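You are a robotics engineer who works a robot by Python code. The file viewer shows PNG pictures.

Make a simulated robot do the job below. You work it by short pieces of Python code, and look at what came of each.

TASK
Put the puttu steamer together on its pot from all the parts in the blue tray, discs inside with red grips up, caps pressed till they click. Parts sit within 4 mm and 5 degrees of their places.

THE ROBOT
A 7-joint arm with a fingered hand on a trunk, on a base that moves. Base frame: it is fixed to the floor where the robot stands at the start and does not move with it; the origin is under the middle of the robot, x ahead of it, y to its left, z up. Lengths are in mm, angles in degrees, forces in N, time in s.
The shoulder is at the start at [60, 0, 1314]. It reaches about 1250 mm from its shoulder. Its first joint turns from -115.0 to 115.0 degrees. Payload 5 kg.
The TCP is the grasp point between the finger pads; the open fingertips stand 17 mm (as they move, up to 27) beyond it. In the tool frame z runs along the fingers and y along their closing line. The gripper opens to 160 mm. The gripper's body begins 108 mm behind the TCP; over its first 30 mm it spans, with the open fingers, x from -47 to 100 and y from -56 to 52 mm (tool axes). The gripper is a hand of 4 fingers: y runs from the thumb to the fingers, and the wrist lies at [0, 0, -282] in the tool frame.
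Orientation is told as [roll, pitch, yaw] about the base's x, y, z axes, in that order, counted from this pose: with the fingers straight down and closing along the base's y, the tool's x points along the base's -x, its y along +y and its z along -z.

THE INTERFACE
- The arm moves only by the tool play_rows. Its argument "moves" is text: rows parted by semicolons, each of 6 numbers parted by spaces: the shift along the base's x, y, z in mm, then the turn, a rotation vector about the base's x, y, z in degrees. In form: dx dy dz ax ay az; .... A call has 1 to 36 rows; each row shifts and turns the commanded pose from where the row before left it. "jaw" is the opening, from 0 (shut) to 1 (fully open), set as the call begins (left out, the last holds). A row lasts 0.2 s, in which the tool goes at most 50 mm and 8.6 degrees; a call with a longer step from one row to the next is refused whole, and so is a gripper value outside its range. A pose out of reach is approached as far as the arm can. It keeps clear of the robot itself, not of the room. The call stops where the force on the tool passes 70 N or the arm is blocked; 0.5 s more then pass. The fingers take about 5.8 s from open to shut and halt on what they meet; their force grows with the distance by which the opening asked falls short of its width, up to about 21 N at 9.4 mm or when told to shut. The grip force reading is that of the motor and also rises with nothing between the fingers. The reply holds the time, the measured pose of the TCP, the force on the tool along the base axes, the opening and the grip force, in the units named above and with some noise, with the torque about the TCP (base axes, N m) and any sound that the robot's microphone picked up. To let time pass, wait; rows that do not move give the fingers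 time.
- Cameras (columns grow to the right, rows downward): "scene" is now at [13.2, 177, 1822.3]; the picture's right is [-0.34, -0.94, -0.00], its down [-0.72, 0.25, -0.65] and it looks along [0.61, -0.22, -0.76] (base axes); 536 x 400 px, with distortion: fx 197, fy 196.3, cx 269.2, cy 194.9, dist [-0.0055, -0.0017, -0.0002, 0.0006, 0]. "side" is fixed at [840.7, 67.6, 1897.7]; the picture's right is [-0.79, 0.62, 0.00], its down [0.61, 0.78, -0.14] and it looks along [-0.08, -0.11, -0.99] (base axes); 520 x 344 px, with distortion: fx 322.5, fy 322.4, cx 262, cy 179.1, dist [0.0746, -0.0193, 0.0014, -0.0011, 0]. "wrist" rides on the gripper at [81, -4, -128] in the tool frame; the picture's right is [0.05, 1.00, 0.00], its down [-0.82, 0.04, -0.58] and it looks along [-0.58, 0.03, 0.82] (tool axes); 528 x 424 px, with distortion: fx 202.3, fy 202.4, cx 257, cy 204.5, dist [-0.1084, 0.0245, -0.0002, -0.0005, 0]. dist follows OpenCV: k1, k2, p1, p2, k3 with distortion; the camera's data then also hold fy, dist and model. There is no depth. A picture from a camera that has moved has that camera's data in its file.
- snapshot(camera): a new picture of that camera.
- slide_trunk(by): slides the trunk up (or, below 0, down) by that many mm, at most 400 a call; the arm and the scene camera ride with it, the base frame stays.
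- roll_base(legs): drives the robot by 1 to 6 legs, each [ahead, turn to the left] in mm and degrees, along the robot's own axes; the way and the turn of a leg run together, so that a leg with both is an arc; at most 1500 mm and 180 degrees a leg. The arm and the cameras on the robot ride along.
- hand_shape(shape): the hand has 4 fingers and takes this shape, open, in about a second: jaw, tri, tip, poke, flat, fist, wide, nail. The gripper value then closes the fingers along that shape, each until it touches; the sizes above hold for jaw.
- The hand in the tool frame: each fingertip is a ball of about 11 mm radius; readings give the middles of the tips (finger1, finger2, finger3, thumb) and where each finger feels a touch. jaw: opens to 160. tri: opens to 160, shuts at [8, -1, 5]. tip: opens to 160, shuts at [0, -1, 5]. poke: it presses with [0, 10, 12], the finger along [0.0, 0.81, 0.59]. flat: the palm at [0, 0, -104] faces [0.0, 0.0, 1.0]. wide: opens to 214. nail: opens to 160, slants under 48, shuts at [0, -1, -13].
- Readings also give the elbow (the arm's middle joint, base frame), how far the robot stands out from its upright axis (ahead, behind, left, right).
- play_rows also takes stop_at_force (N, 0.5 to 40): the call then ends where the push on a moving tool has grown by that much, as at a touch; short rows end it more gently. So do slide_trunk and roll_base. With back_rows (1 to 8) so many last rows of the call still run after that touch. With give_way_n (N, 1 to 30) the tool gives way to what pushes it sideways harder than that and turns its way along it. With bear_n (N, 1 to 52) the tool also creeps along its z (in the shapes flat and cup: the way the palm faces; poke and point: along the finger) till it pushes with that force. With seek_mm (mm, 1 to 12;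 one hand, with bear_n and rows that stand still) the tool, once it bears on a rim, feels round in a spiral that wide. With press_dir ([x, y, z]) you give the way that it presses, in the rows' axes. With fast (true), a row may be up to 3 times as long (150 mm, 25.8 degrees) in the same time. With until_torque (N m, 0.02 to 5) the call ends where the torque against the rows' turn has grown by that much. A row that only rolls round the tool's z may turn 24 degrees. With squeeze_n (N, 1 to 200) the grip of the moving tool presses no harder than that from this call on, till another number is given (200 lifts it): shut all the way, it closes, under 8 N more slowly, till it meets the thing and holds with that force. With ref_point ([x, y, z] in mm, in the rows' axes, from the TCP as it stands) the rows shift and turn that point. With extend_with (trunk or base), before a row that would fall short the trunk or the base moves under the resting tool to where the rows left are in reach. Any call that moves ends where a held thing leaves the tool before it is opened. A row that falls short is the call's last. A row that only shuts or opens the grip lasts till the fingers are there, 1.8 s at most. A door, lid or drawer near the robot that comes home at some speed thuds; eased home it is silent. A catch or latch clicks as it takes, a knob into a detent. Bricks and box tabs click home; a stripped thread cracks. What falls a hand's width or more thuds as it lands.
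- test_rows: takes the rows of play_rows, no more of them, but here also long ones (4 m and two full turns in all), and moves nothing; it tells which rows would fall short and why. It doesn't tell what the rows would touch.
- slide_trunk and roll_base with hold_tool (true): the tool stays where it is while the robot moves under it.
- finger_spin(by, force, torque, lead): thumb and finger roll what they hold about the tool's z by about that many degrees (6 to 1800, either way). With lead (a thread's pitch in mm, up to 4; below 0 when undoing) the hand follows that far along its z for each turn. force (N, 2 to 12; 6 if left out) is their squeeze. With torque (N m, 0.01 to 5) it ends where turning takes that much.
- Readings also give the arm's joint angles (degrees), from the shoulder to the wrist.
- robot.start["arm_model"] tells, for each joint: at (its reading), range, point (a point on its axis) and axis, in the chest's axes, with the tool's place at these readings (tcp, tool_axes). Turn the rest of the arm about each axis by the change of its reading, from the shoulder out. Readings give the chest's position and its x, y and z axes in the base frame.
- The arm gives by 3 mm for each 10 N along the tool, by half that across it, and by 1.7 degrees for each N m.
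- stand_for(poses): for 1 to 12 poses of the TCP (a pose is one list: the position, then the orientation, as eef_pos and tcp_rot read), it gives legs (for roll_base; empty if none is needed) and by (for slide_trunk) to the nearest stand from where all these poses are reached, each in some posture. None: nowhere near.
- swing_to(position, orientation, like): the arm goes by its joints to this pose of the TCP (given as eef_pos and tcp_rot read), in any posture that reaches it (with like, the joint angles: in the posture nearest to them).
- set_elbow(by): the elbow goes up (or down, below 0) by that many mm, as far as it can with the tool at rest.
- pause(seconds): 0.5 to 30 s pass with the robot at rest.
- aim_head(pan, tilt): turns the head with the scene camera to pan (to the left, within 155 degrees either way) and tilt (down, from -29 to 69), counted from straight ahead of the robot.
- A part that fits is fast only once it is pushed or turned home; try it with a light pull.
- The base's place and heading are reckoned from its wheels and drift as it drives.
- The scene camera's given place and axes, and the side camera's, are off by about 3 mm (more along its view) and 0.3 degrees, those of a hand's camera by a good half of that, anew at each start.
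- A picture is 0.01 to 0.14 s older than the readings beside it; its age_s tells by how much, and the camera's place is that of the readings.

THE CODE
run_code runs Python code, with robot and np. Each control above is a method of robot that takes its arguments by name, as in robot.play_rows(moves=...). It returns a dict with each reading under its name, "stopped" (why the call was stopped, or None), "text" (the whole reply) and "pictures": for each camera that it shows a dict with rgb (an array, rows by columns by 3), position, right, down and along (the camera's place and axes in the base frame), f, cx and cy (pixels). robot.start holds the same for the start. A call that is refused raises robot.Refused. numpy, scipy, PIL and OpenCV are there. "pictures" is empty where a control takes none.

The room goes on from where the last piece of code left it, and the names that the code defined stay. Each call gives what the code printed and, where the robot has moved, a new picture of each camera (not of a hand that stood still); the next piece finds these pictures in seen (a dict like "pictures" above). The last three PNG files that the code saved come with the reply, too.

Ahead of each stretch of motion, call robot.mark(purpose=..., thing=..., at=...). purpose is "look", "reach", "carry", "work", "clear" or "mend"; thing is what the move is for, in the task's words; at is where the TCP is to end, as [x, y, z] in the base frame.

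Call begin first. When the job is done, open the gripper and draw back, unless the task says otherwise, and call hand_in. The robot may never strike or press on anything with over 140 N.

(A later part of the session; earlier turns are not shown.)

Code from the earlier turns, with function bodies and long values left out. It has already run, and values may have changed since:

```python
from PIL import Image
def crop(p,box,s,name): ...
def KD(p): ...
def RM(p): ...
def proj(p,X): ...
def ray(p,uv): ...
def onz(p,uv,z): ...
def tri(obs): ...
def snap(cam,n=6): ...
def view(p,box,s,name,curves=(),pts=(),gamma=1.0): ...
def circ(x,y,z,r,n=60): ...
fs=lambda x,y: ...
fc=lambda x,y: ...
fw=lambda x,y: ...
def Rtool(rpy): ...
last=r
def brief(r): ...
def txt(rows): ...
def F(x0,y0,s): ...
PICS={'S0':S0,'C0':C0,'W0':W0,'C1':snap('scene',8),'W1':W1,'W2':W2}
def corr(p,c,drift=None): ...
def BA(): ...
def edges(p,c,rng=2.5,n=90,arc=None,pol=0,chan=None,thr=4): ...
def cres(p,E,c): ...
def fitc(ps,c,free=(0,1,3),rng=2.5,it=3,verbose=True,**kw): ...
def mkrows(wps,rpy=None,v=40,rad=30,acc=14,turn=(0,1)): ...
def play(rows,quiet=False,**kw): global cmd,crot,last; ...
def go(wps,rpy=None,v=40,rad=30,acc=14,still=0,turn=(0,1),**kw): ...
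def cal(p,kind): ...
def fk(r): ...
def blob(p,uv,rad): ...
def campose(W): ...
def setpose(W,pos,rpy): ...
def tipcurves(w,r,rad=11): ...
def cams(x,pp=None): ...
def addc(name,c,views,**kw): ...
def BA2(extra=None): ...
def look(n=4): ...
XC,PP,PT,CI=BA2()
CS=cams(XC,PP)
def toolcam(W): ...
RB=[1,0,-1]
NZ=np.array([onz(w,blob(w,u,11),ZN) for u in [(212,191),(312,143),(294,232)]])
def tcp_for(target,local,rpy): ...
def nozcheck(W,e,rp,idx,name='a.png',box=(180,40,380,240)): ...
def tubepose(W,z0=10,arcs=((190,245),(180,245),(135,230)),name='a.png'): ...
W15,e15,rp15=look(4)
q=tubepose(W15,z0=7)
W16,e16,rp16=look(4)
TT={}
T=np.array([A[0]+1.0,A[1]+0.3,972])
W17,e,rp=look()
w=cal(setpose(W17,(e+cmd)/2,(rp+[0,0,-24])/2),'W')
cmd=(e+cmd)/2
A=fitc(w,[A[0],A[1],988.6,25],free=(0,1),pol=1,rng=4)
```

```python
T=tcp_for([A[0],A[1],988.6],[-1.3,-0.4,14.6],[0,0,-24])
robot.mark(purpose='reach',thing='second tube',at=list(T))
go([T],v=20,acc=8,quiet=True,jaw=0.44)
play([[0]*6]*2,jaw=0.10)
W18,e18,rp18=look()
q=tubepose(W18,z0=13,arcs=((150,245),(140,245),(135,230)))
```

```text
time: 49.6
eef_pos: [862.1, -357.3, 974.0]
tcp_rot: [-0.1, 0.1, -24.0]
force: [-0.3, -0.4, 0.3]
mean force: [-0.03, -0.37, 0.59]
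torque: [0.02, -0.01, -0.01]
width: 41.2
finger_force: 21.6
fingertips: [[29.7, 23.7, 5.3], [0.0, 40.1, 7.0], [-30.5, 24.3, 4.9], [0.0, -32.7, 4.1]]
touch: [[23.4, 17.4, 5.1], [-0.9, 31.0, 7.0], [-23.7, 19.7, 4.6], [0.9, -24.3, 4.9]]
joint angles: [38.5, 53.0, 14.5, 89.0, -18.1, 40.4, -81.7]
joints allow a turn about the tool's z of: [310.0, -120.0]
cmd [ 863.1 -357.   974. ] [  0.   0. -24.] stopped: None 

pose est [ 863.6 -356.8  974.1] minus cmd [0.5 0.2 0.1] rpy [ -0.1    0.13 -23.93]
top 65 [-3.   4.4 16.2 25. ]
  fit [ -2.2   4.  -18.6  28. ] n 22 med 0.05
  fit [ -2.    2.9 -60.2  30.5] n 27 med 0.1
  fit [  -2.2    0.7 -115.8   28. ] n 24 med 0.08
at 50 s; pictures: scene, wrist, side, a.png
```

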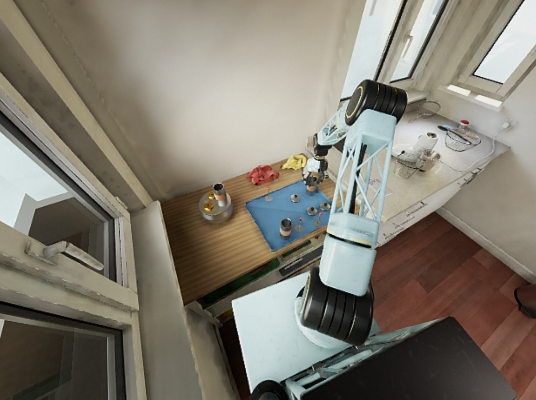

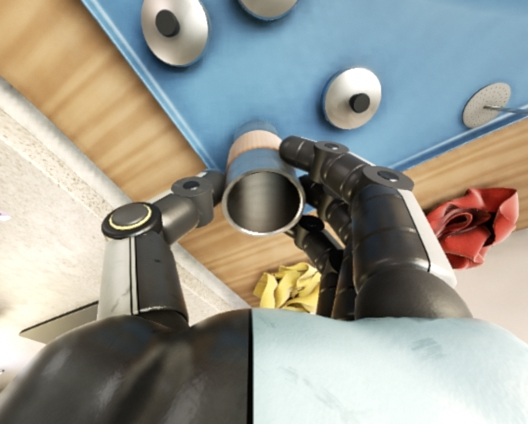

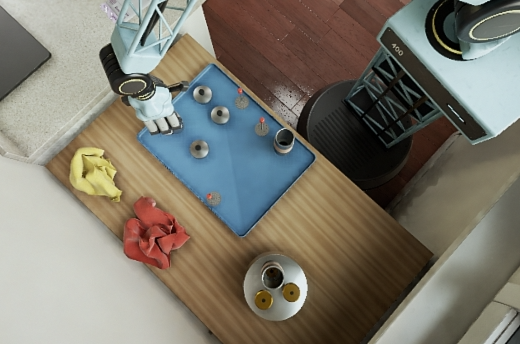

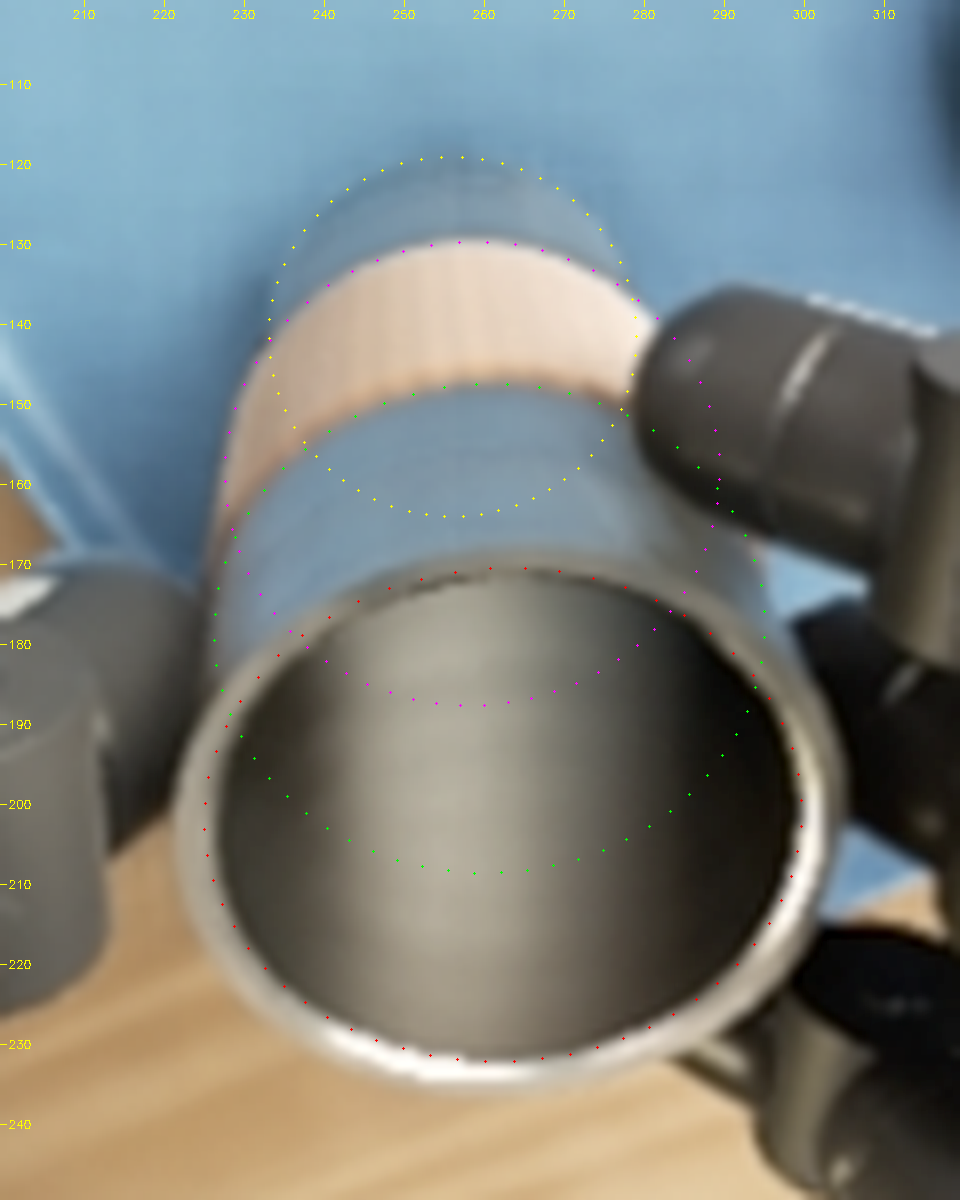

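```python
back=onz(CS['S0'],[[45,166],[130,255],[213,342]],855).round(); print('back edge',back)
assert back[:,0].min()>1095
def fitaxis(q):
    Z=np.array([c[2] for c in q]); P=np.array([c[:2] for c in q]); wt=np.array([1,.7,1,.8])
    kx=np.polyfit(Z,P[:,0],1,w=wt); ky=np.polyfit(Z,P[:,1],1,w=wt); zb=Z[0]-131
    return np.array([np.polyval(kx,zb),np.polyval(ky,zb),zb]), np.degrees(ky[0]), -np.degrees(kx[0])
loc,ro,pi=fitaxis(q); print(loc,ro,pi)
rpy=[ro,pi,-24]
T=tcp_for(NZ[2]+[-0.6,-0.7,14],loc,rpy); print(T)
robot.mark(purpose='carry',thing='second tube',at=list(T-[0,0,34]))
go([[cmd[0],cmd[1],1020],[905,-230,1118],[992,170,1120],[T[0]+3,T[1]-3,1116],T],rpy=rpy,v=42,acc=10,rad=45,turn=(.15,.8))
W19,e19,rp19=look(6)
w,d=nozcheck(W19,e19,rp19,[1],name='b.png',box=(130,20,330,220))
q=tubepose(W19,z0=13,arcs=((150,245),(140,245),(135,230))); print(fitaxis(q))
```

```text
back edge [[1264. -500.  855.]
 [1218. -106.  855.]
 [1168.  258.  855.]]
[  -1.92215692    1.0673153  -114.75821281] 1.5554157548523173 0.34979601570649876
[ 962.032183    232.85622865 1101.47308577]
time: 54.2
eef_pos: [962.0, 232.4, 1100.9]
tcp_rot: [1.5, 0.4, -24.1]
force: [0.2, 0.2, -1.7]
torque: [-0.04, 0.02, 0.03]
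width: 40.9
finger_force: 21.0
fingertips: [[30.8, 23.4, 5.3], [0.0, 40.1, 7.0], [-30.5, 24.3, 4.9], [-0.1, -34.5, 4.1]]
touch: [[24.2, 18.1, 5.2], [-0.5, 31.4, 7.1], [-23.3, 19.1, 4.7], [0.8, -23.7, 4.3]]
joint angles: [-5.7, 47.3, 17.5, 81.4, -14.5, 52.8, -39.3]
joints allow a turn about the tool's z of: [250.0, -160.0]
cmd [ 962.   232.9 1101.5] [  1.6   0.3 -24. ] stopped: None 

pose est [ 963.3  232.5 1101.3] minus cmd [ 1.3 -0.4 -0.2] rpy [  1.49   0.3  -24.07]
nozzle 1 seen off by [-1.7  -0.59  0.  ]
top 70 [-1.7  4.4 14.7 25. ]
  fit [ -1.5   3.7 -20.1  28. ] n 22 med 0.07
  fit [ -1.7   3.1 -61.7  30.5] n 26 med 0.1
  fit [  -2.5    1.3 -117.3   28. ] n 18 med 0.15
(array([  -2.22332978,    1.57781679, -116.29472121]), np.float64(1.3025075358248233), np.float64(-0.28870106951690827))
at 54 s; pictures: scene, wrist, side, b.png, a.png
```

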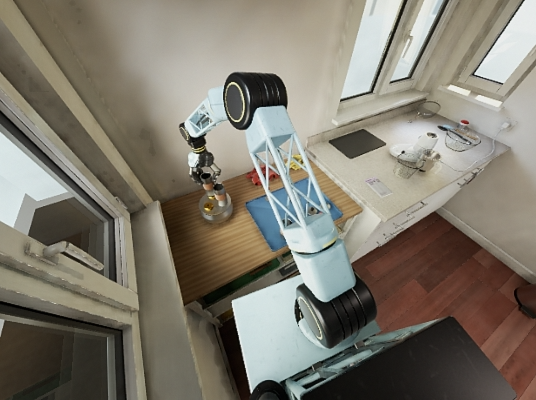

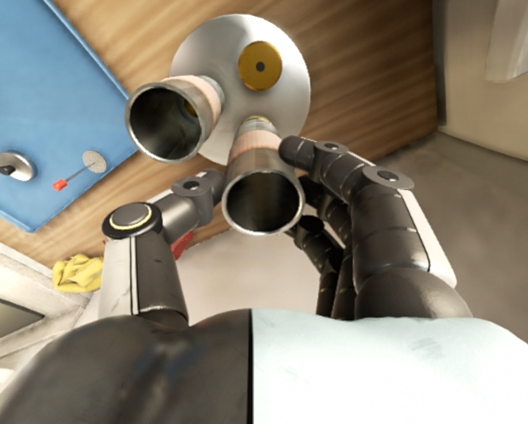

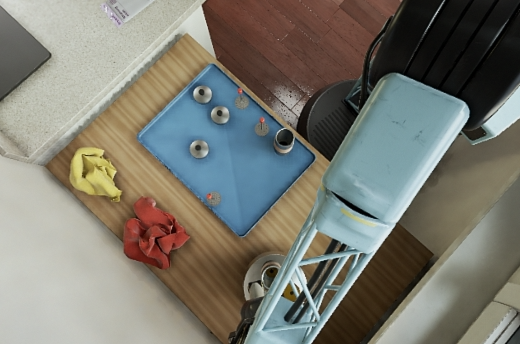

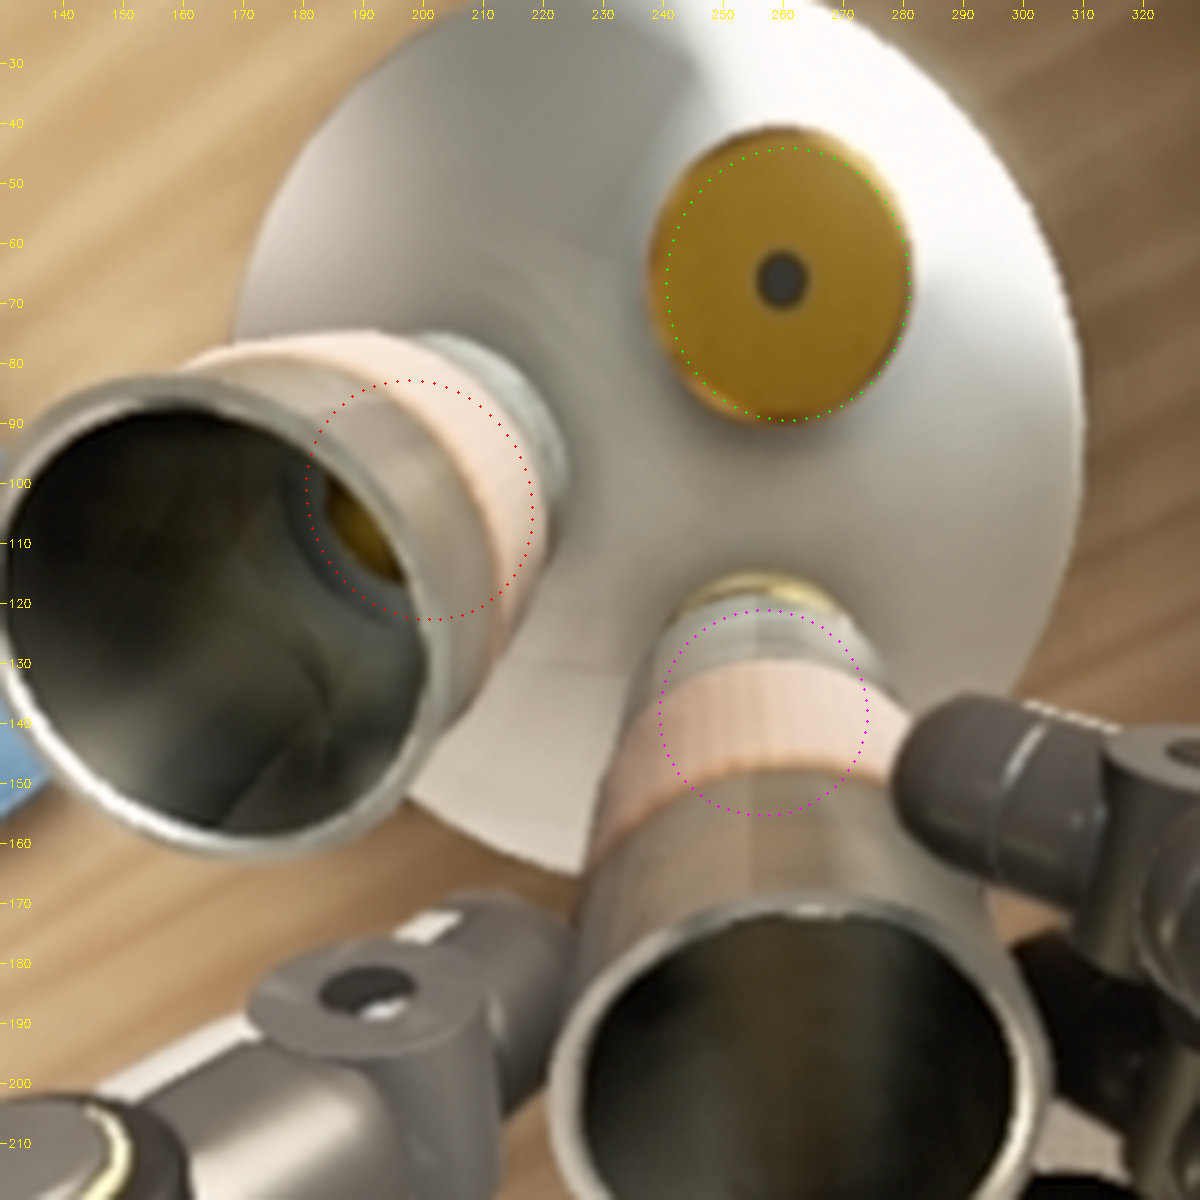

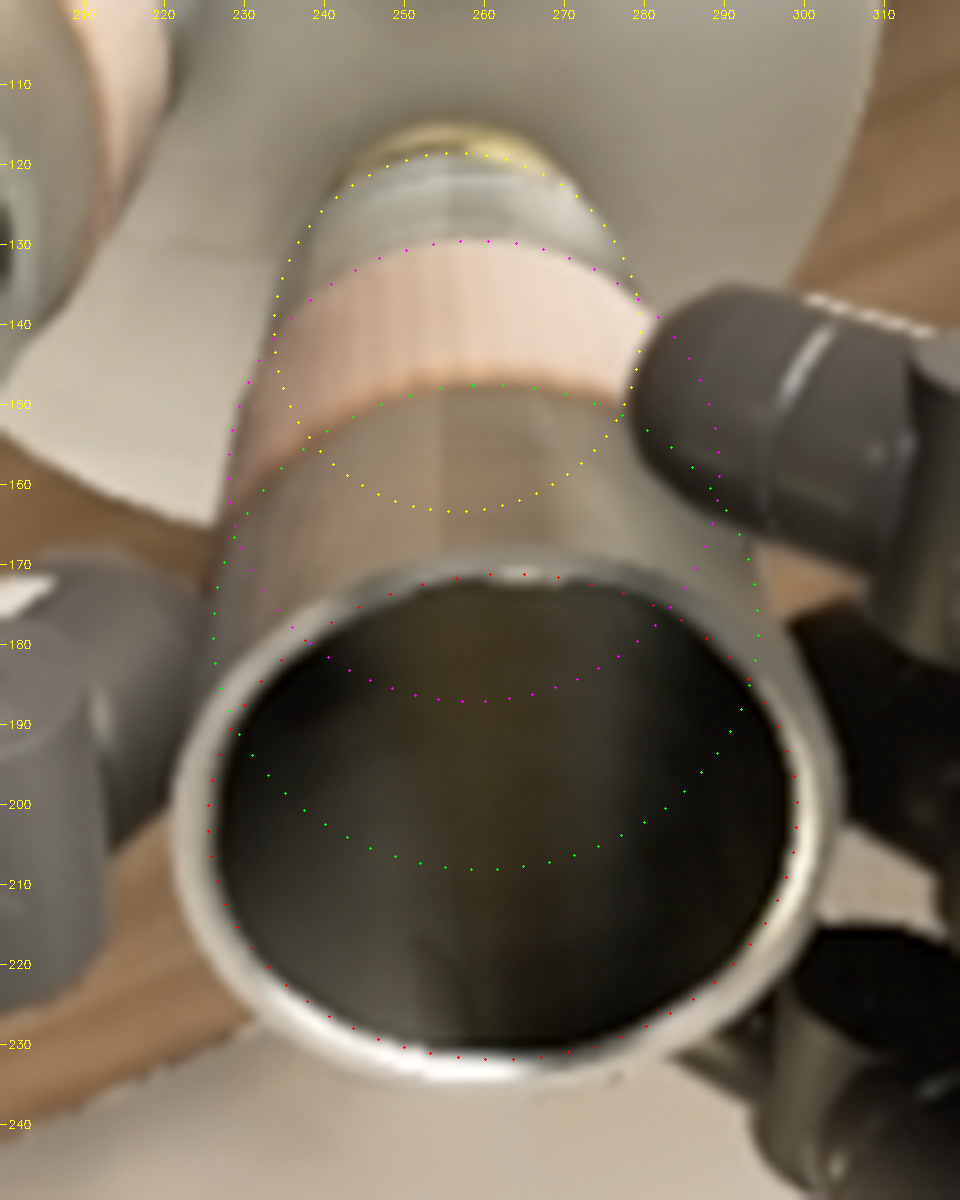

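```python
loc,ro,pi=fitaxis(q)
cmd=e19.copy()
rpy=[1.4,0.0,-13]
T=tcp_for(NZ[2]+[-1.4,-0.6,3],loc,np.array(rpy)+[-.06,-.05,0]); print(T)
robot.mark(purpose='carry',thing='second tube',at=list(T-[0,0,23]))
rows=np.r_[mkrows([T],rpy,v=4,acc=4),[[0,0,-1.5,0,0,0]]*4,[[0,0,-2.5,0,0,0]]*6,[[0,0,-1.2,0,0,0]]*8]
play(rows,stop_at_force=8)
W20,e20,rp20=look(4)
q=tubepose(W20,z0=13,arcs=((150,245),(140,245),(135,230))); print(fitaxis(q))
print('tube top z',e20[2]+q[0][2])
```

```text
[ 961.63844123  233.17899874 1092.02791601]
time: 58.8
eef_pos: [962.3, 232.6, 1067.9]
tcp_rot: [1.3, 0.0, -13.2]
force: [0.1, -0.7, 1.6]
torque: [-0.07, -0.01, -0.01]
width: 40.9
finger_force: 20.7
fingertips: [[30.8, 23.4, 5.3], [-0.2, 37.4, 5.6], [-30.0, 22.9, 5.3], [-0.1, -34.5, 4.1]]
touch: [[24.0, 17.3, 5.0], [-0.8, 31.1, 6.1], [-23.1, 18.7, 5.3], [0.4, -23.7, 3.7]]
joint angles: [-4.8, 49.8, 19.3, 81.9, -17.5, 50.6, -48.1]
joints allow a turn about the tool's z of: [270.0, -150.0]
stopped in row 20: the force on the tool changed by as much as was asked; the commanded pose now lies on the row's line, as far along as the tool got
cmd [ 962.3  232.6 1067.9] [  1.4   0.  -13. ] stopped: stopped in row 20: the force on the tool changed by as much as was asked; the commanded pose now lies on the row's line, as far along as the tool got 

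pose est [ 962.2  233.4 1068.2] minus cmd [-0.1  0.8  0.3] rpy [  1.29  -0.02 -13.11]
top 77 [-1.8  3.9 15.1 25. ]
  fit [ -1.8   3.4 -19.7  28. ] n 21 med 0.1
  fit [ -1.6   3.2 -61.3  30.5] n 24 med 0.2
  fit [  -2.5    1.7 -116.9   28. ] n 22 med 0.09
(array([  -2.16410081,    2.02493614, -115.92168592]), np.float64(0.8536556973336734), np.float64(-0.23964307516036198))
tube top z 1083.2337699441734
at 59 s; pictures: scene, wrist, side, a.png
```

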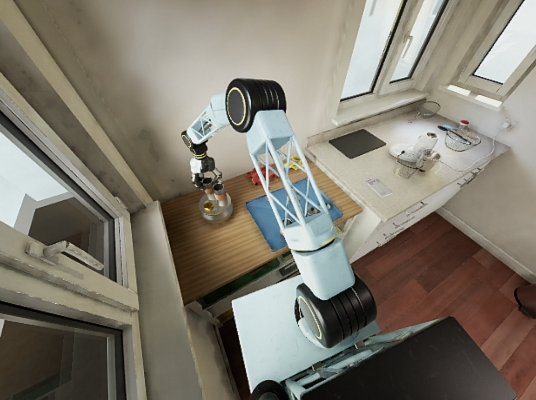

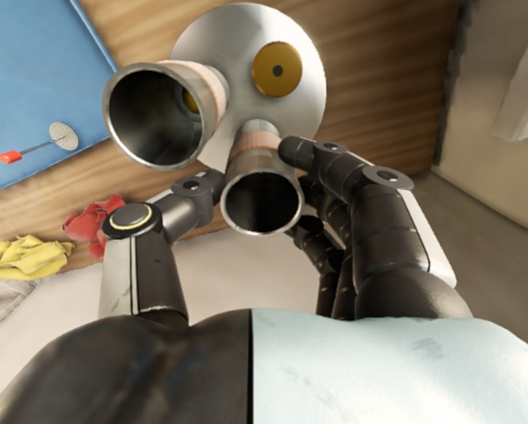

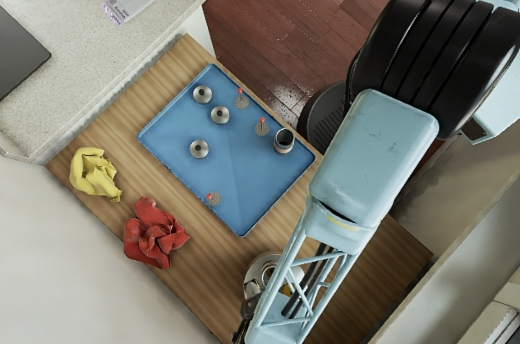

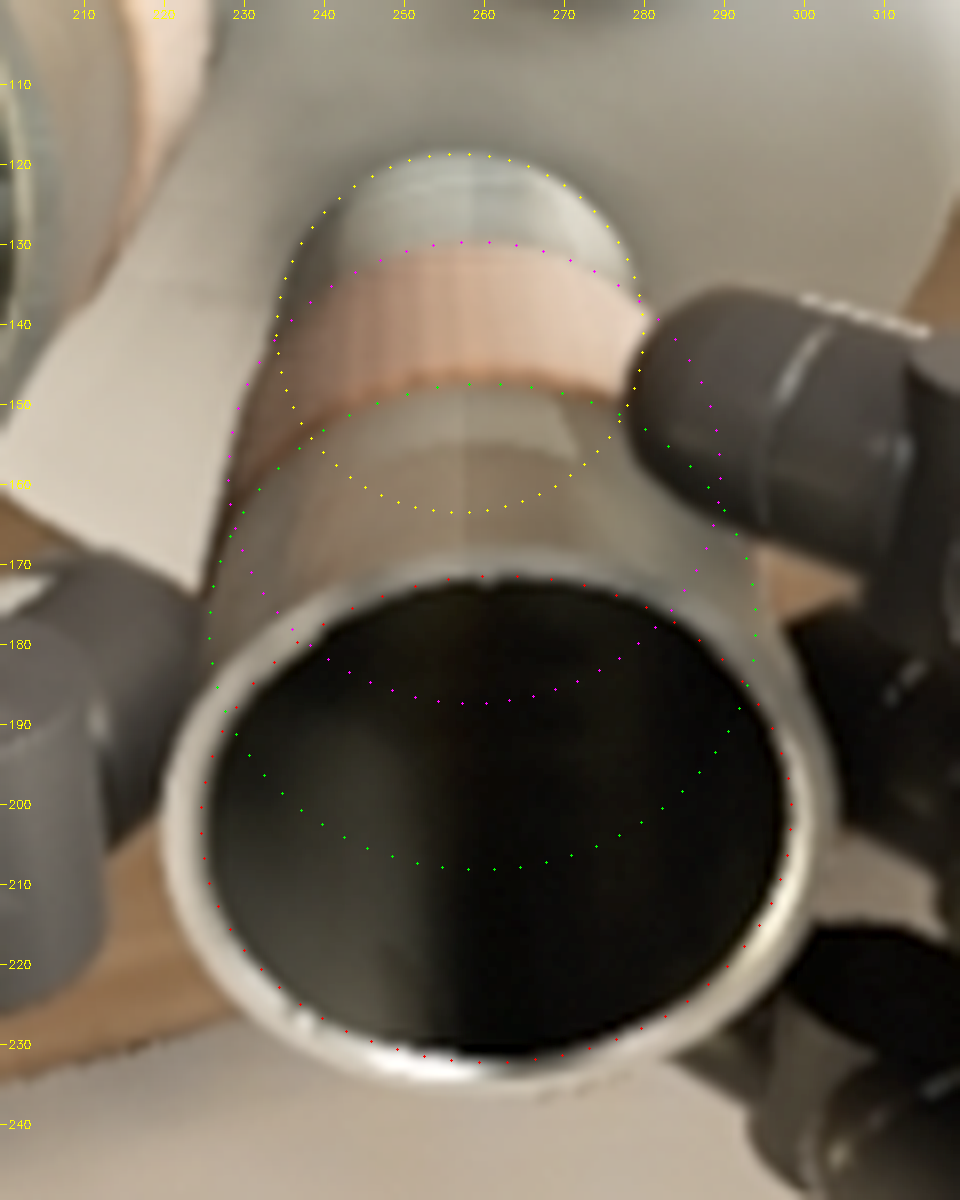

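```python
cmd=e20-[0,0,.5]
robot.mark(purpose='clear',thing='second tube',at=[cmd[0],cmd[1],1128])
play([[0]*6],jaw=0.48,quiet=True); print(last['fingertips'],last.get('touch'),last['force'])
W21,e,rp=look(4); cmd=(cmd+e)/2
w=cal(setpose(W21,cmd,(rp+rp20)/2),'W')
TT[2]=fitc(w,[*NZ[2][:2],1083.2,25],free=(0,1,2),pol=1,rng=4); fitc(w,TT[0],free=(0,1,2),pol=1,rng=4)
assert not last.get('touch')
Cc=CI['tubeC']; T=np.array([Cc[0]+1.5,Cc[1]+0.3,974])
robot.mark(purpose='reach',thing='third tube',at=list(T))
go([[cmd[0],cmd[1],1130],[820,100,1128],[T[0],T[1],1060],[T[0],T[1],1015]],rpy=[0,0,-34],v=45,acc=12,rad=22,turn=(.2,.8))
W22,e,rp=look(); cmd=(e+cmd)/2
PICS['W22']=setpose(W22,cmd,(rp+[0,0,-34])/2); w=cal(PICS['W22'],'W')
Cc=fitc(w,[Cc[0],Cc[1],988.8,25],free=(0,1),pol=1,rng=4)
view(w,(110,60,400,280),4,'a.png',curves=[circ(*Cc)],gamma=.8)
```

```text
[[31.2, 48.7, 5.7], [-0.7, 52.1, 6.7], [-30.7, 49.1, 6.1], [0.4, -50.3, 4.9]] None [0.2, -0.1, -0.6]
pose est [ 962.5  233.1 1067.4] minus cmd [ 0.2 -0.3 -0.2] rpy [ 1.39e+00 -1.00e-02 -1.31e+01]
  fit [ 961.2  237.2 1083.3   25. ] n 90 med 0.11
  fit [ 896.3  190.2 1083.5   25. ] n 90 med 0.1
time: 64.4
eef_pos: [630.5, -80.7, 1015.3]
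tcp_rot: [0.3, -0.3, -34.3]
force: [-0.7, -0.5, 0.3]
torque: [0.0, -0.03, -0.01]
width: 76.5
finger_force: 0.3
fingertips: [[31.2, 48.7, 5.7], [-0.4, 48.8, 6.8], [-30.7, 49.1, 6.1], [0.4, -50.3, 4.9]]
joint angles: [19.2, 28.4, 8.8, 138.1, -16.6, 14.1, -51.0]
joints allow a turn about the tool's z of: [310.0, -170.0]
cmd [ 633.  -81. 1015.] [  0.   0. -34.] stopped: None 

pose est [ 630.8  -80.9 1015.3] minus cmd [-2.3  0.2  0.3] rpy [  0.27  -0.24 -34.21]
  fit [631.8 -80.3 988.8  25. ] n 90 med 0.3
at 64 s; pictures: scene, wrist, side, a.png
```

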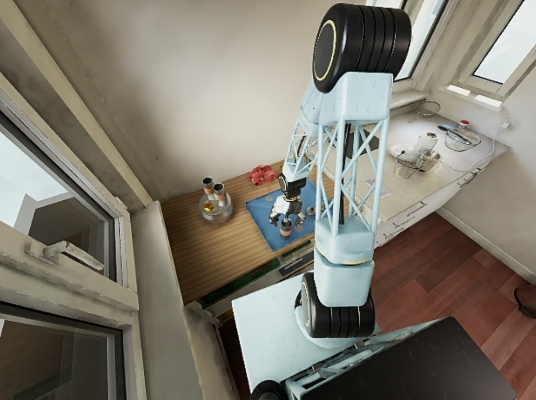

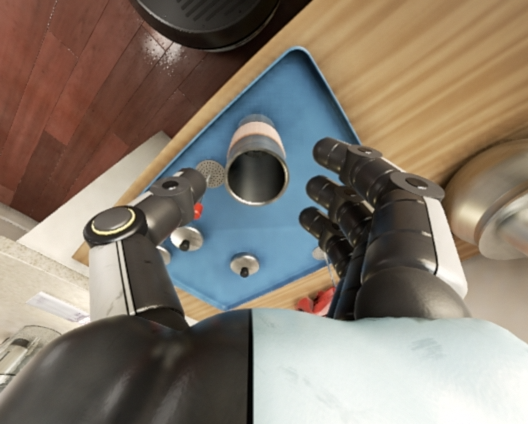

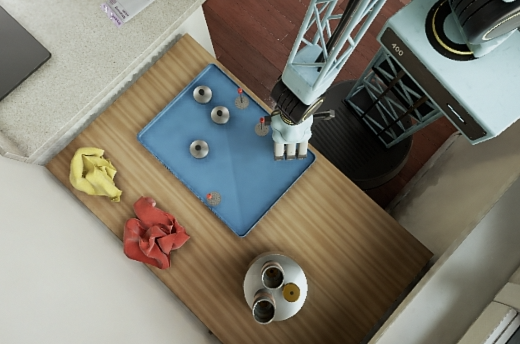

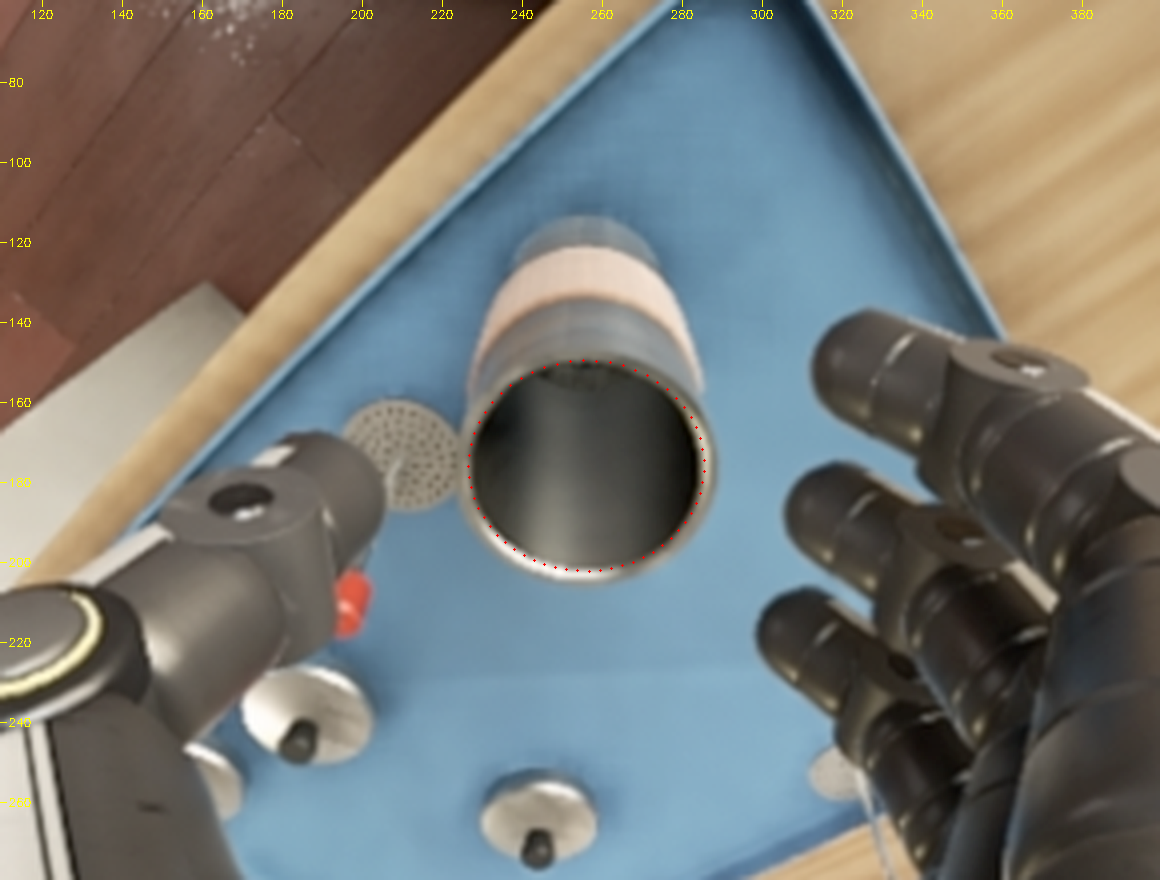

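```python
T=tcp_for([Cc[0],Cc[1],988.8],[-1.0,1.0,14.8],[0,0,-34])
robot.mark(purpose='reach',thing='third tube',at=list(T))
go([T],v=20,acc=8,quiet=True,jaw=0.44)
play([[0]*6]*2,jaw=0.10)
W23,e23,rp23=look()
q=tubepose(W23,z0=13,arcs=((150,245),(140,245),(135,230)))
loc,ro,pi=fitaxis(q); print(loc,ro,pi)
assert last['finger_force']>15 and abs(ro)<3 and abs(pi)<3
cmd=(cmd+e23)/2
rpy=[ro,pi,-34]
T=tcp_for(NZ[1]+[-1.3,-0.6,14],loc,rpy); print(T)
robot.mark(purpose='carry',thing='third tube',at=list(T-[0,0,34]))
go([[cmd[0],cmd[1],1020],[690,35,1115],[815,285,1120],[T[0]-3,T[1]+1,1116],T],rpy=rpy,v=42,acc=10,rad=45,turn=(.15,.8))
W24,e24,rp24=look(6)
q=tubepose(W24,z0=13,arcs=((150,245),(140,245),(135,230))); print(fitaxis(q))
w=cal(setpose(W24,e24,rp24),'W')
print('lid rim now'); l24=fitc(w,[915.5,233,953.6,89.3],free=(0,1),arc=[(85,200)],rng=3)
print('lid rim at tube 2'); l19=fitc(cal(setpose(W19,e19,rp19),'W'),[915.5,233,953.6,89.3],free=(0,1),arc=[(40,200)],rng=3)
view(w,(130,60,330,260),6,'b.png',curves=[circ(*NZ[1],22),circ(*l24)],gamma=.8)
```

```text
time: 67.7
eef_pos: [632.4, -81.6, 974.6]
tcp_rot: [0.2, -0.3, -34.3]
force: [1.0, -0.6, 0.4]
mean force: [-0.16, -0.23, 0.52]
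torque: [-0.03, -0.03, 0.01]
width: 41.7
finger_force: 20.5
fingertips: [[30.8, 22.1, 4.1], [0.7, 38.8, 6.5], [-30.7, 24.2, 6.2], [-0.6, -33.6, 2.9]]
touch: [[21.9, 16.1, 3.9], [0.0, 31.9, 6.3], [-24.6, 19.9, 5.0], [-0.8, -23.7, 3.6]]
joint angles: [16.0, 33.9, 5.2, 137.5, -18.2, 8.8, -49.3]
joints allow a turn about the tool's z of: [310.0, -180.0]
cmd [632.  -81.7 974. ] [  0.   0. -34.] stopped: None 

pose est [632.7 -81.7 974.6] minus cmd [0.7 0.  0.6] rpy [  0.21  -0.23 -34.31]
top 58 [-0.   4.8 14.7 25. ]
  fit [ -0.2   3.8 -20.1  28. ] n 24 med 0.09
  fit [ -0.6   2.4 -61.7  30.5] n 27 med 0.1
  fit [  -1.3    0.3 -117.3   28. ] n 23 med 0.18
[  -1.15192518    0.43080115 -116.30624005] 1.9354476089974562 -0.5269645139796956
[ 885.96530033  267.15914953 1103.03101782]
time: 71.5
eef_pos: [886.8, 266.6, 1104.1]
tcp_rot: [1.7, -0.6, -34.1]
force: [0.7, -0.2, -1.4]
torque: [0.04, -0.04, -0.02]
width: 41.5
finger_force: 21.4
fingertips: [[30.1, 20.9, 3.3], [0.7, 38.8, 6.5], [-30.7, 24.2, 6.2], [0.3, -34.1, 4.0]]
touch: [[22.2, 17.6, 3.8], [0.3, 31.1, 6.0], [-24.1, 20.0, 5.0], [-1.3, -23.9, 4.0]]
joint angles: [-10.5, 40.5, 15.2, 94.0, -13.0, 45.5, -24.8]
joints allow a turn about the tool's z of: [250.0, -180.0]
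cmd [ 886.   267.2 1103. ] [  1.9  -0.5 -34. ] stopped: None 

pose est [ 886.5  266.8 1103.6] minus cmd [ 0.6 -0.3  0.6] rpy [  1.73  -0.55 -33.97]
top 55 [ 0.1  4.7 14.3 25. ]
  fit [ -0.    3.8 -20.5  28. ] n 21 med 0.1
  fit [ -0.4   2.3 -62.1  30.5] n 27 med 0.11
  fit [  -1.3    0.6 -117.7   28. ] n 24 med 0.28
(array([  -1.11527795,    0.58862134, -116.67742813]), np.float64(1.8146703931521593), np.float64(-0.5786427018257906))
lid rim now
  fit [916.  234.4 953.6  89.3] n 29 med 0.09
lid rim at tube 2
  fit [914.9 233.7 953.6  89.3] n 40 med 0.2
at 71 s; pictures: scene, wrist, side, a.png, b.png
```

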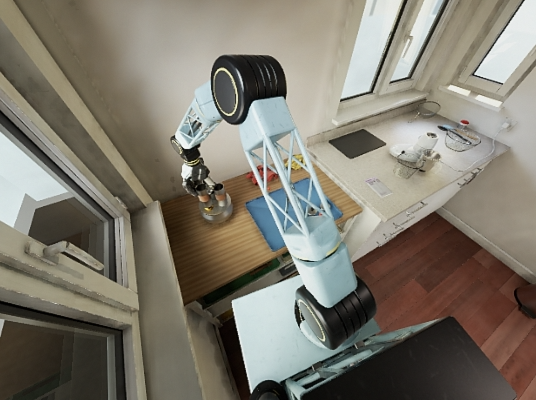

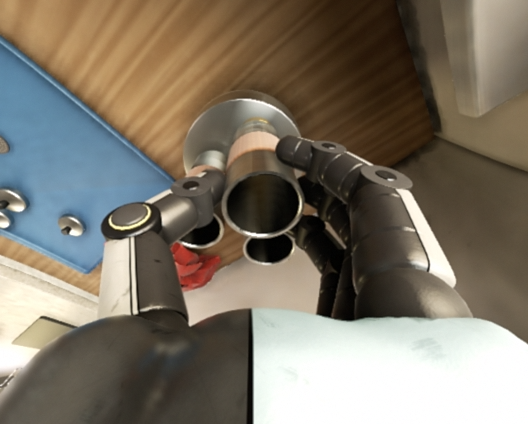

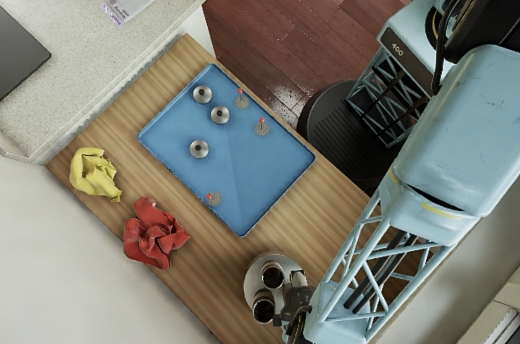

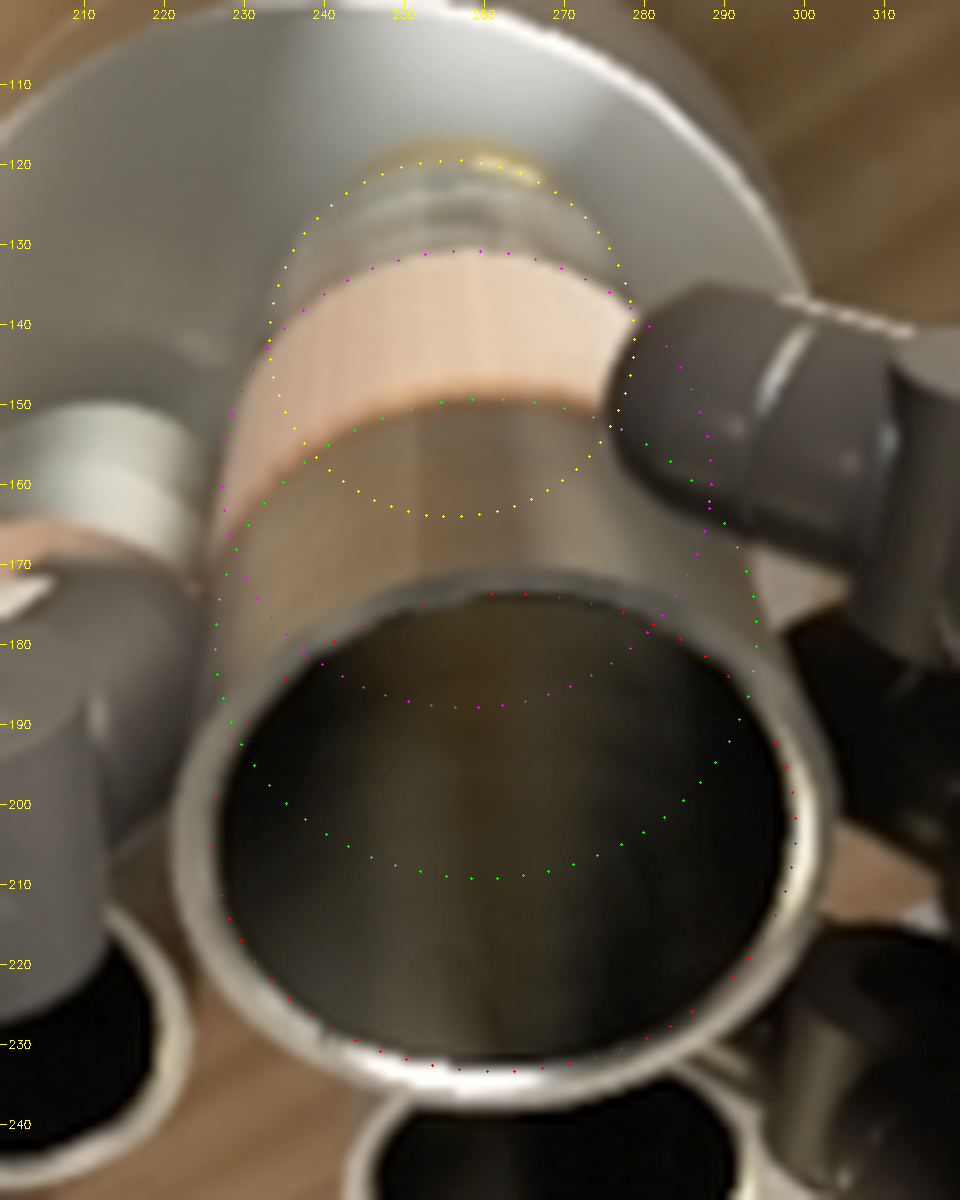

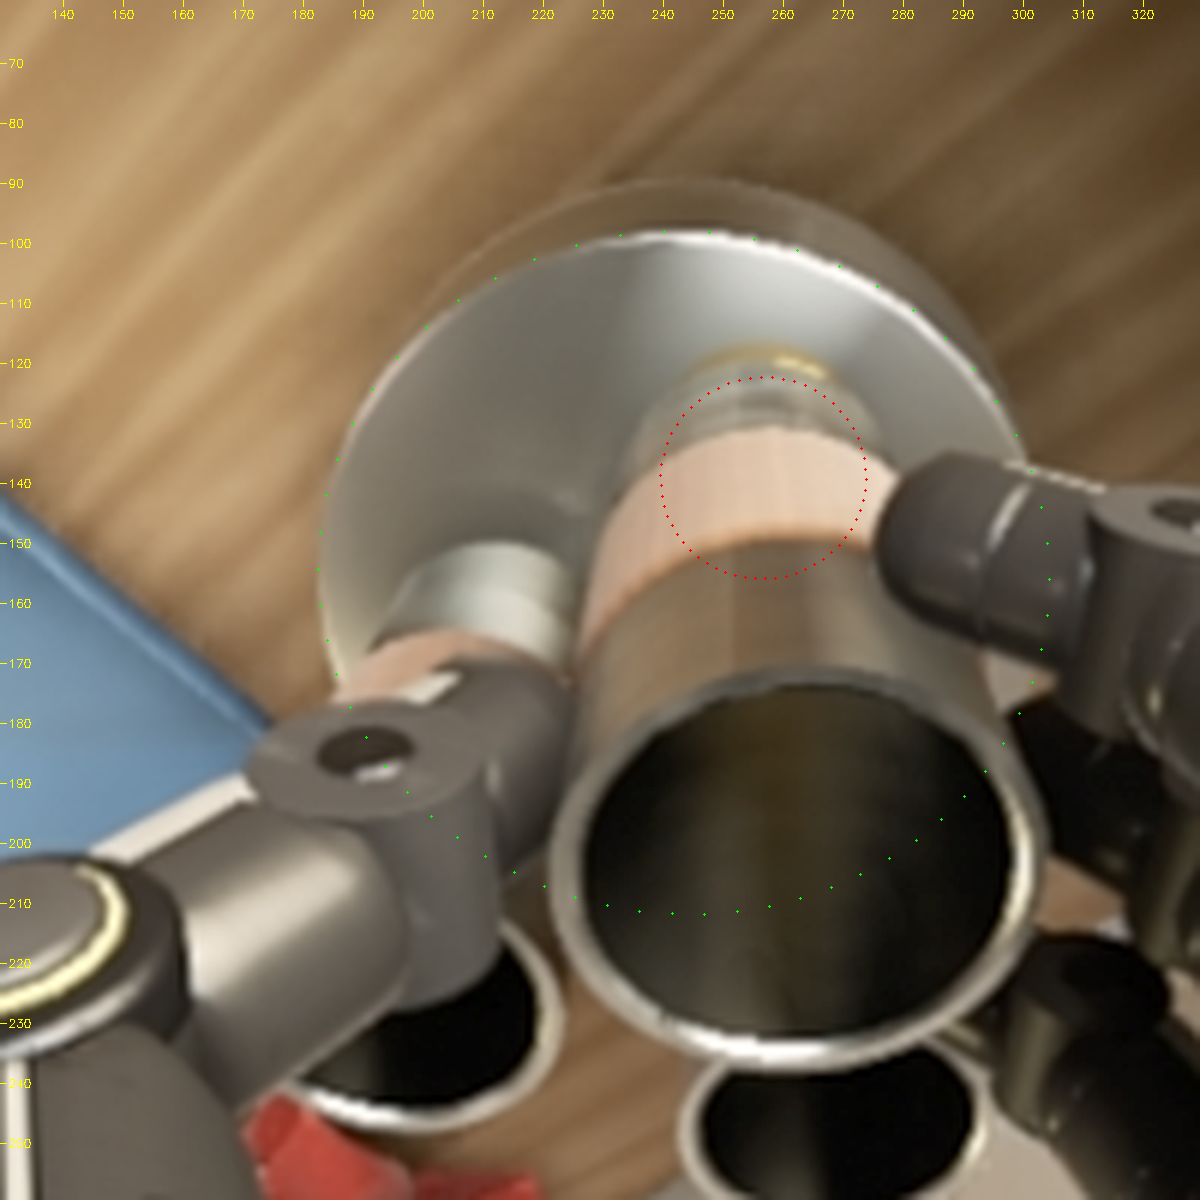

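```python
loc,ro,pi=fitaxis(q); cmd=e24.copy()
T=tcp_for(NZ[1]+[-0.7,-0.3,3],loc,rp24); print(T)
robot.mark(purpose='carry',thing='third tube',at=list(T-[0,0,23]))
rows=np.r_[mkrows([T],None,v=5,acc=5),[[0,0,-1.5,0,0,0]]*4,[[0,0,-2.5,0,0,0]]*6,[[0,0,-1.2,0,0,0]]*8]
play(rows,stop_at_force=8)
W25,e25,rp25=look(4)
q=tubepose(W25,z0=13,arcs=((150,245),(140,245),(135,230))); print(fitaxis(q))
print('tube top z',e25[2]+q[0][2])
```

```text
[ 886.64462531  267.71576396 1092.41213499]
time: 75.8
eef_pos: [885.8, 268.7, 1067.6]
tcp_rot: [1.8, -0.6, -34.1]
force: [0.6, 0.2, 2.1]
torque: [-0.01, -0.05, 0.0]
width: 41.1
finger_force: 21.1
fingertips: [[30.7, 21.0, 5.4], [0.0, 38.8, 6.3], [-30.7, 24.2, 6.2], [0.3, -34.1, 4.0]]
touch: [[23.4, 16.2, 5.1], [0.2, 31.1, 6.3], [-23.7, 19.5, 4.8], [-0.8, -24.5, 3.8]]
joint angles: [-11.2, 43.0, 14.5, 94.4, -13.7, 42.4, -24.2]
joints allow a turn about the tool's z of: [250.0, -180.0]
stopped in row 19: the force on the tool changed by as much as was asked; the commanded pose now lies on the row's line, as far along as the tool got
cmd [ 885.8  268.7 1067.6] [  1.9  -0.5 -34. ] stopped: stopped in row 19: the force on the tool changed by as much as was asked; the commanded pose now lies on the row's line, as far along as the tool got 

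pose est [ 886.3  269.  1068.8] minus cmd [0.5 0.3 1.2] rpy [  1.84  -0.53 -34.01]
top 61 [-0.1  4.2 14.9 25. ]
  fit [ -0.2   3.6 -19.9  28. ] n 21 med 0.1
  fit [ -0.2   2.6 -61.5  30.5] n 27 med 0.1
  fit [   1.     3.2 -117.1   28. ] n 21 med 0.46
(array([   0.60345653,    2.70600543, -116.09648457]), np.float64(0.5467220147046354), np.float64(0.4101592726610601))
tube top z 1083.6637700874624
at 76 s; pictures: scene, wrist, side, a.png
```

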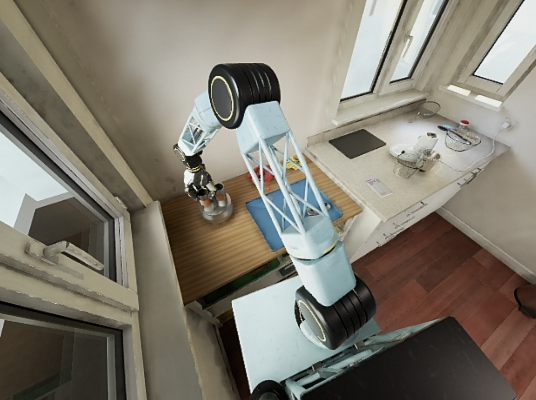

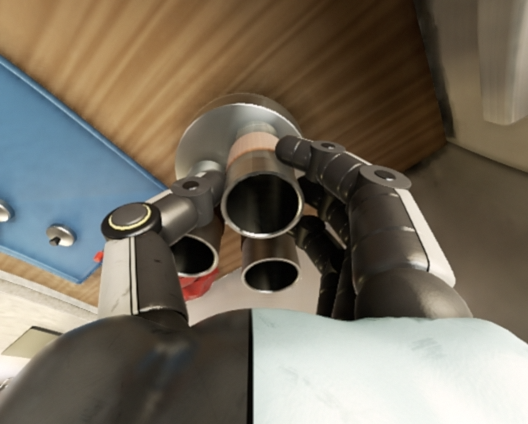

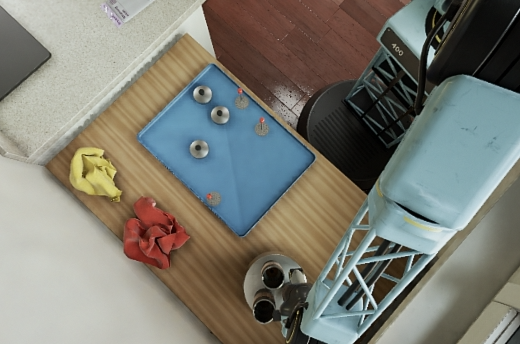

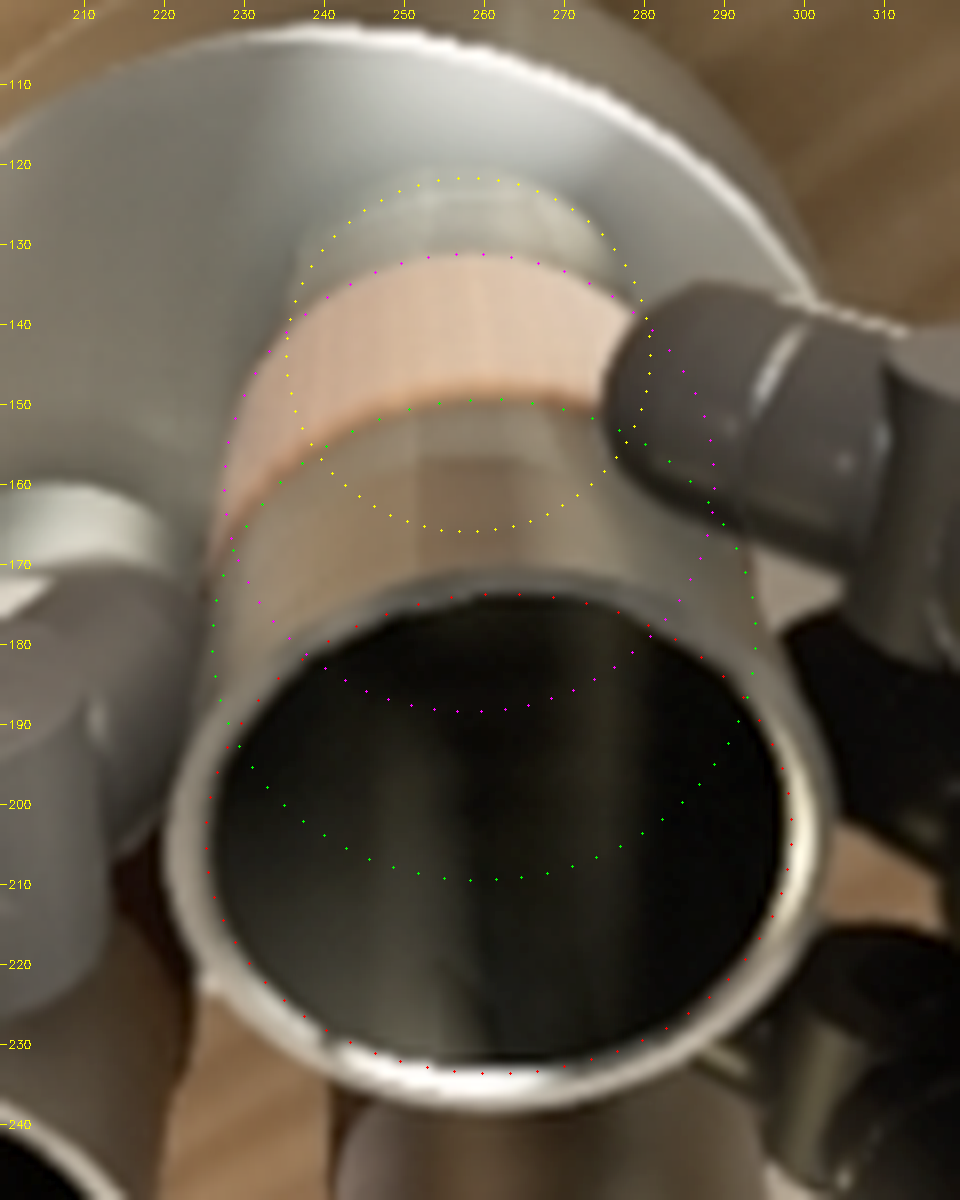

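```python
cmd=e25-[0,0,.7]
robot.mark(purpose='clear',thing='third tube',at=[cmd[0],cmd[1],1130])
play([[0]*6],jaw=0.48,quiet=True); print(last['fingertips'],last.get('touch'),last['force'],last['elbow'])
W26,e,rp=look(4); cmd=(cmd+e)/2
w=cal(setpose(W26,cmd,(rp+rp25)/2),'W')
TT[1]=fitc(w,[*NZ[1][:2],1083.2,25],free=(0,1,2),pol=1,rng=4); fitc(w,TT[2],free=(0,1),pol=1,rng=3)
def cyl(x,y,z0,z1,r): return [circ(x,y,z0,r,40),circ(x,y,z1,r,40)]
D3=fitc([CS['W10'],CS['W11'],CS['W2'],CS['W3']],[*PT['disc3'],22],free=(0,1,2,3),chan=RB,pol=-1)
D2=fitc([CS['W1'],CS['W2'],CS['W3'],CS['W4']],[*PT['disc2'],22],free=(0,1,2,3),chan=RB,pol=-1)
D1=fitc([CS['W0'],CS['W1'],CS['W2']],[*PT['disc1'],22],free=(0,1,2,3),chan=RB,pol=-1)
ims=[]
for k,D in [('W10',D3),('W11',D3),('W2',D3),('W2',D2),('W1',D2),('W6',D3)]:
    u=proj(CS[k],[D[0],D[1],958])[0]
    view(CS[k],(u[0]-20,u[1]-20,u[0]+20,u[1]+20),10,'t.png',curves=cyl(D[0],D[1],949,967,7)); ims.append(np.array(Image.open('t.png')))
Image.fromarray(np.vstack([np.hstack(ims[:3]),np.hstack(ims[3:])])).save('a.png')
w=cal(setpose(W21,[962.35,233.25,1067.55],[1.34,0,-13.1]),'W')
view(w,(150,65,230,135),12,'b.png',curves=[circ(896.3,190.2,973,25),circ(896.3,190.2,983,25),circ(896.3,190.2,976,18)],gamma=.45)
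view(CS['W4'],(0,20,130,120),8,'c.png',curves=[circ(*D2)])
```

```text
[[29.4, 46.9, 6.6], [0.7, 51.6, 6.2], [-30.0, 49.2, 7.4], [0.4, -51.1, 4.1]] None [-0.2, 1.2, -0.8] [574.9, 85.2, 1651.0]
pose est [ 886.   269.  1068.2] minus cmd [-0.3  0.   0.1] rpy [  1.78  -0.51 -34.01]
  fit [ 889.5  271.7 1083.1   25. ] n 78 med 0.19
  fit [ 962.8  238.6 1083.3   25. ] n 90 med 0.3
  fit [909.2 -85.5 862.   24.1] n 358 med 0.1
  fit [ 644.4 -172.2  862.6   24.1] n 356 med 0.11
  fit [ 640.3 -286.2  861.8   24. ] n 261 med 0.1
at 78 s; pictures: scene, wrist, side, a.png, b.png, c.png
```

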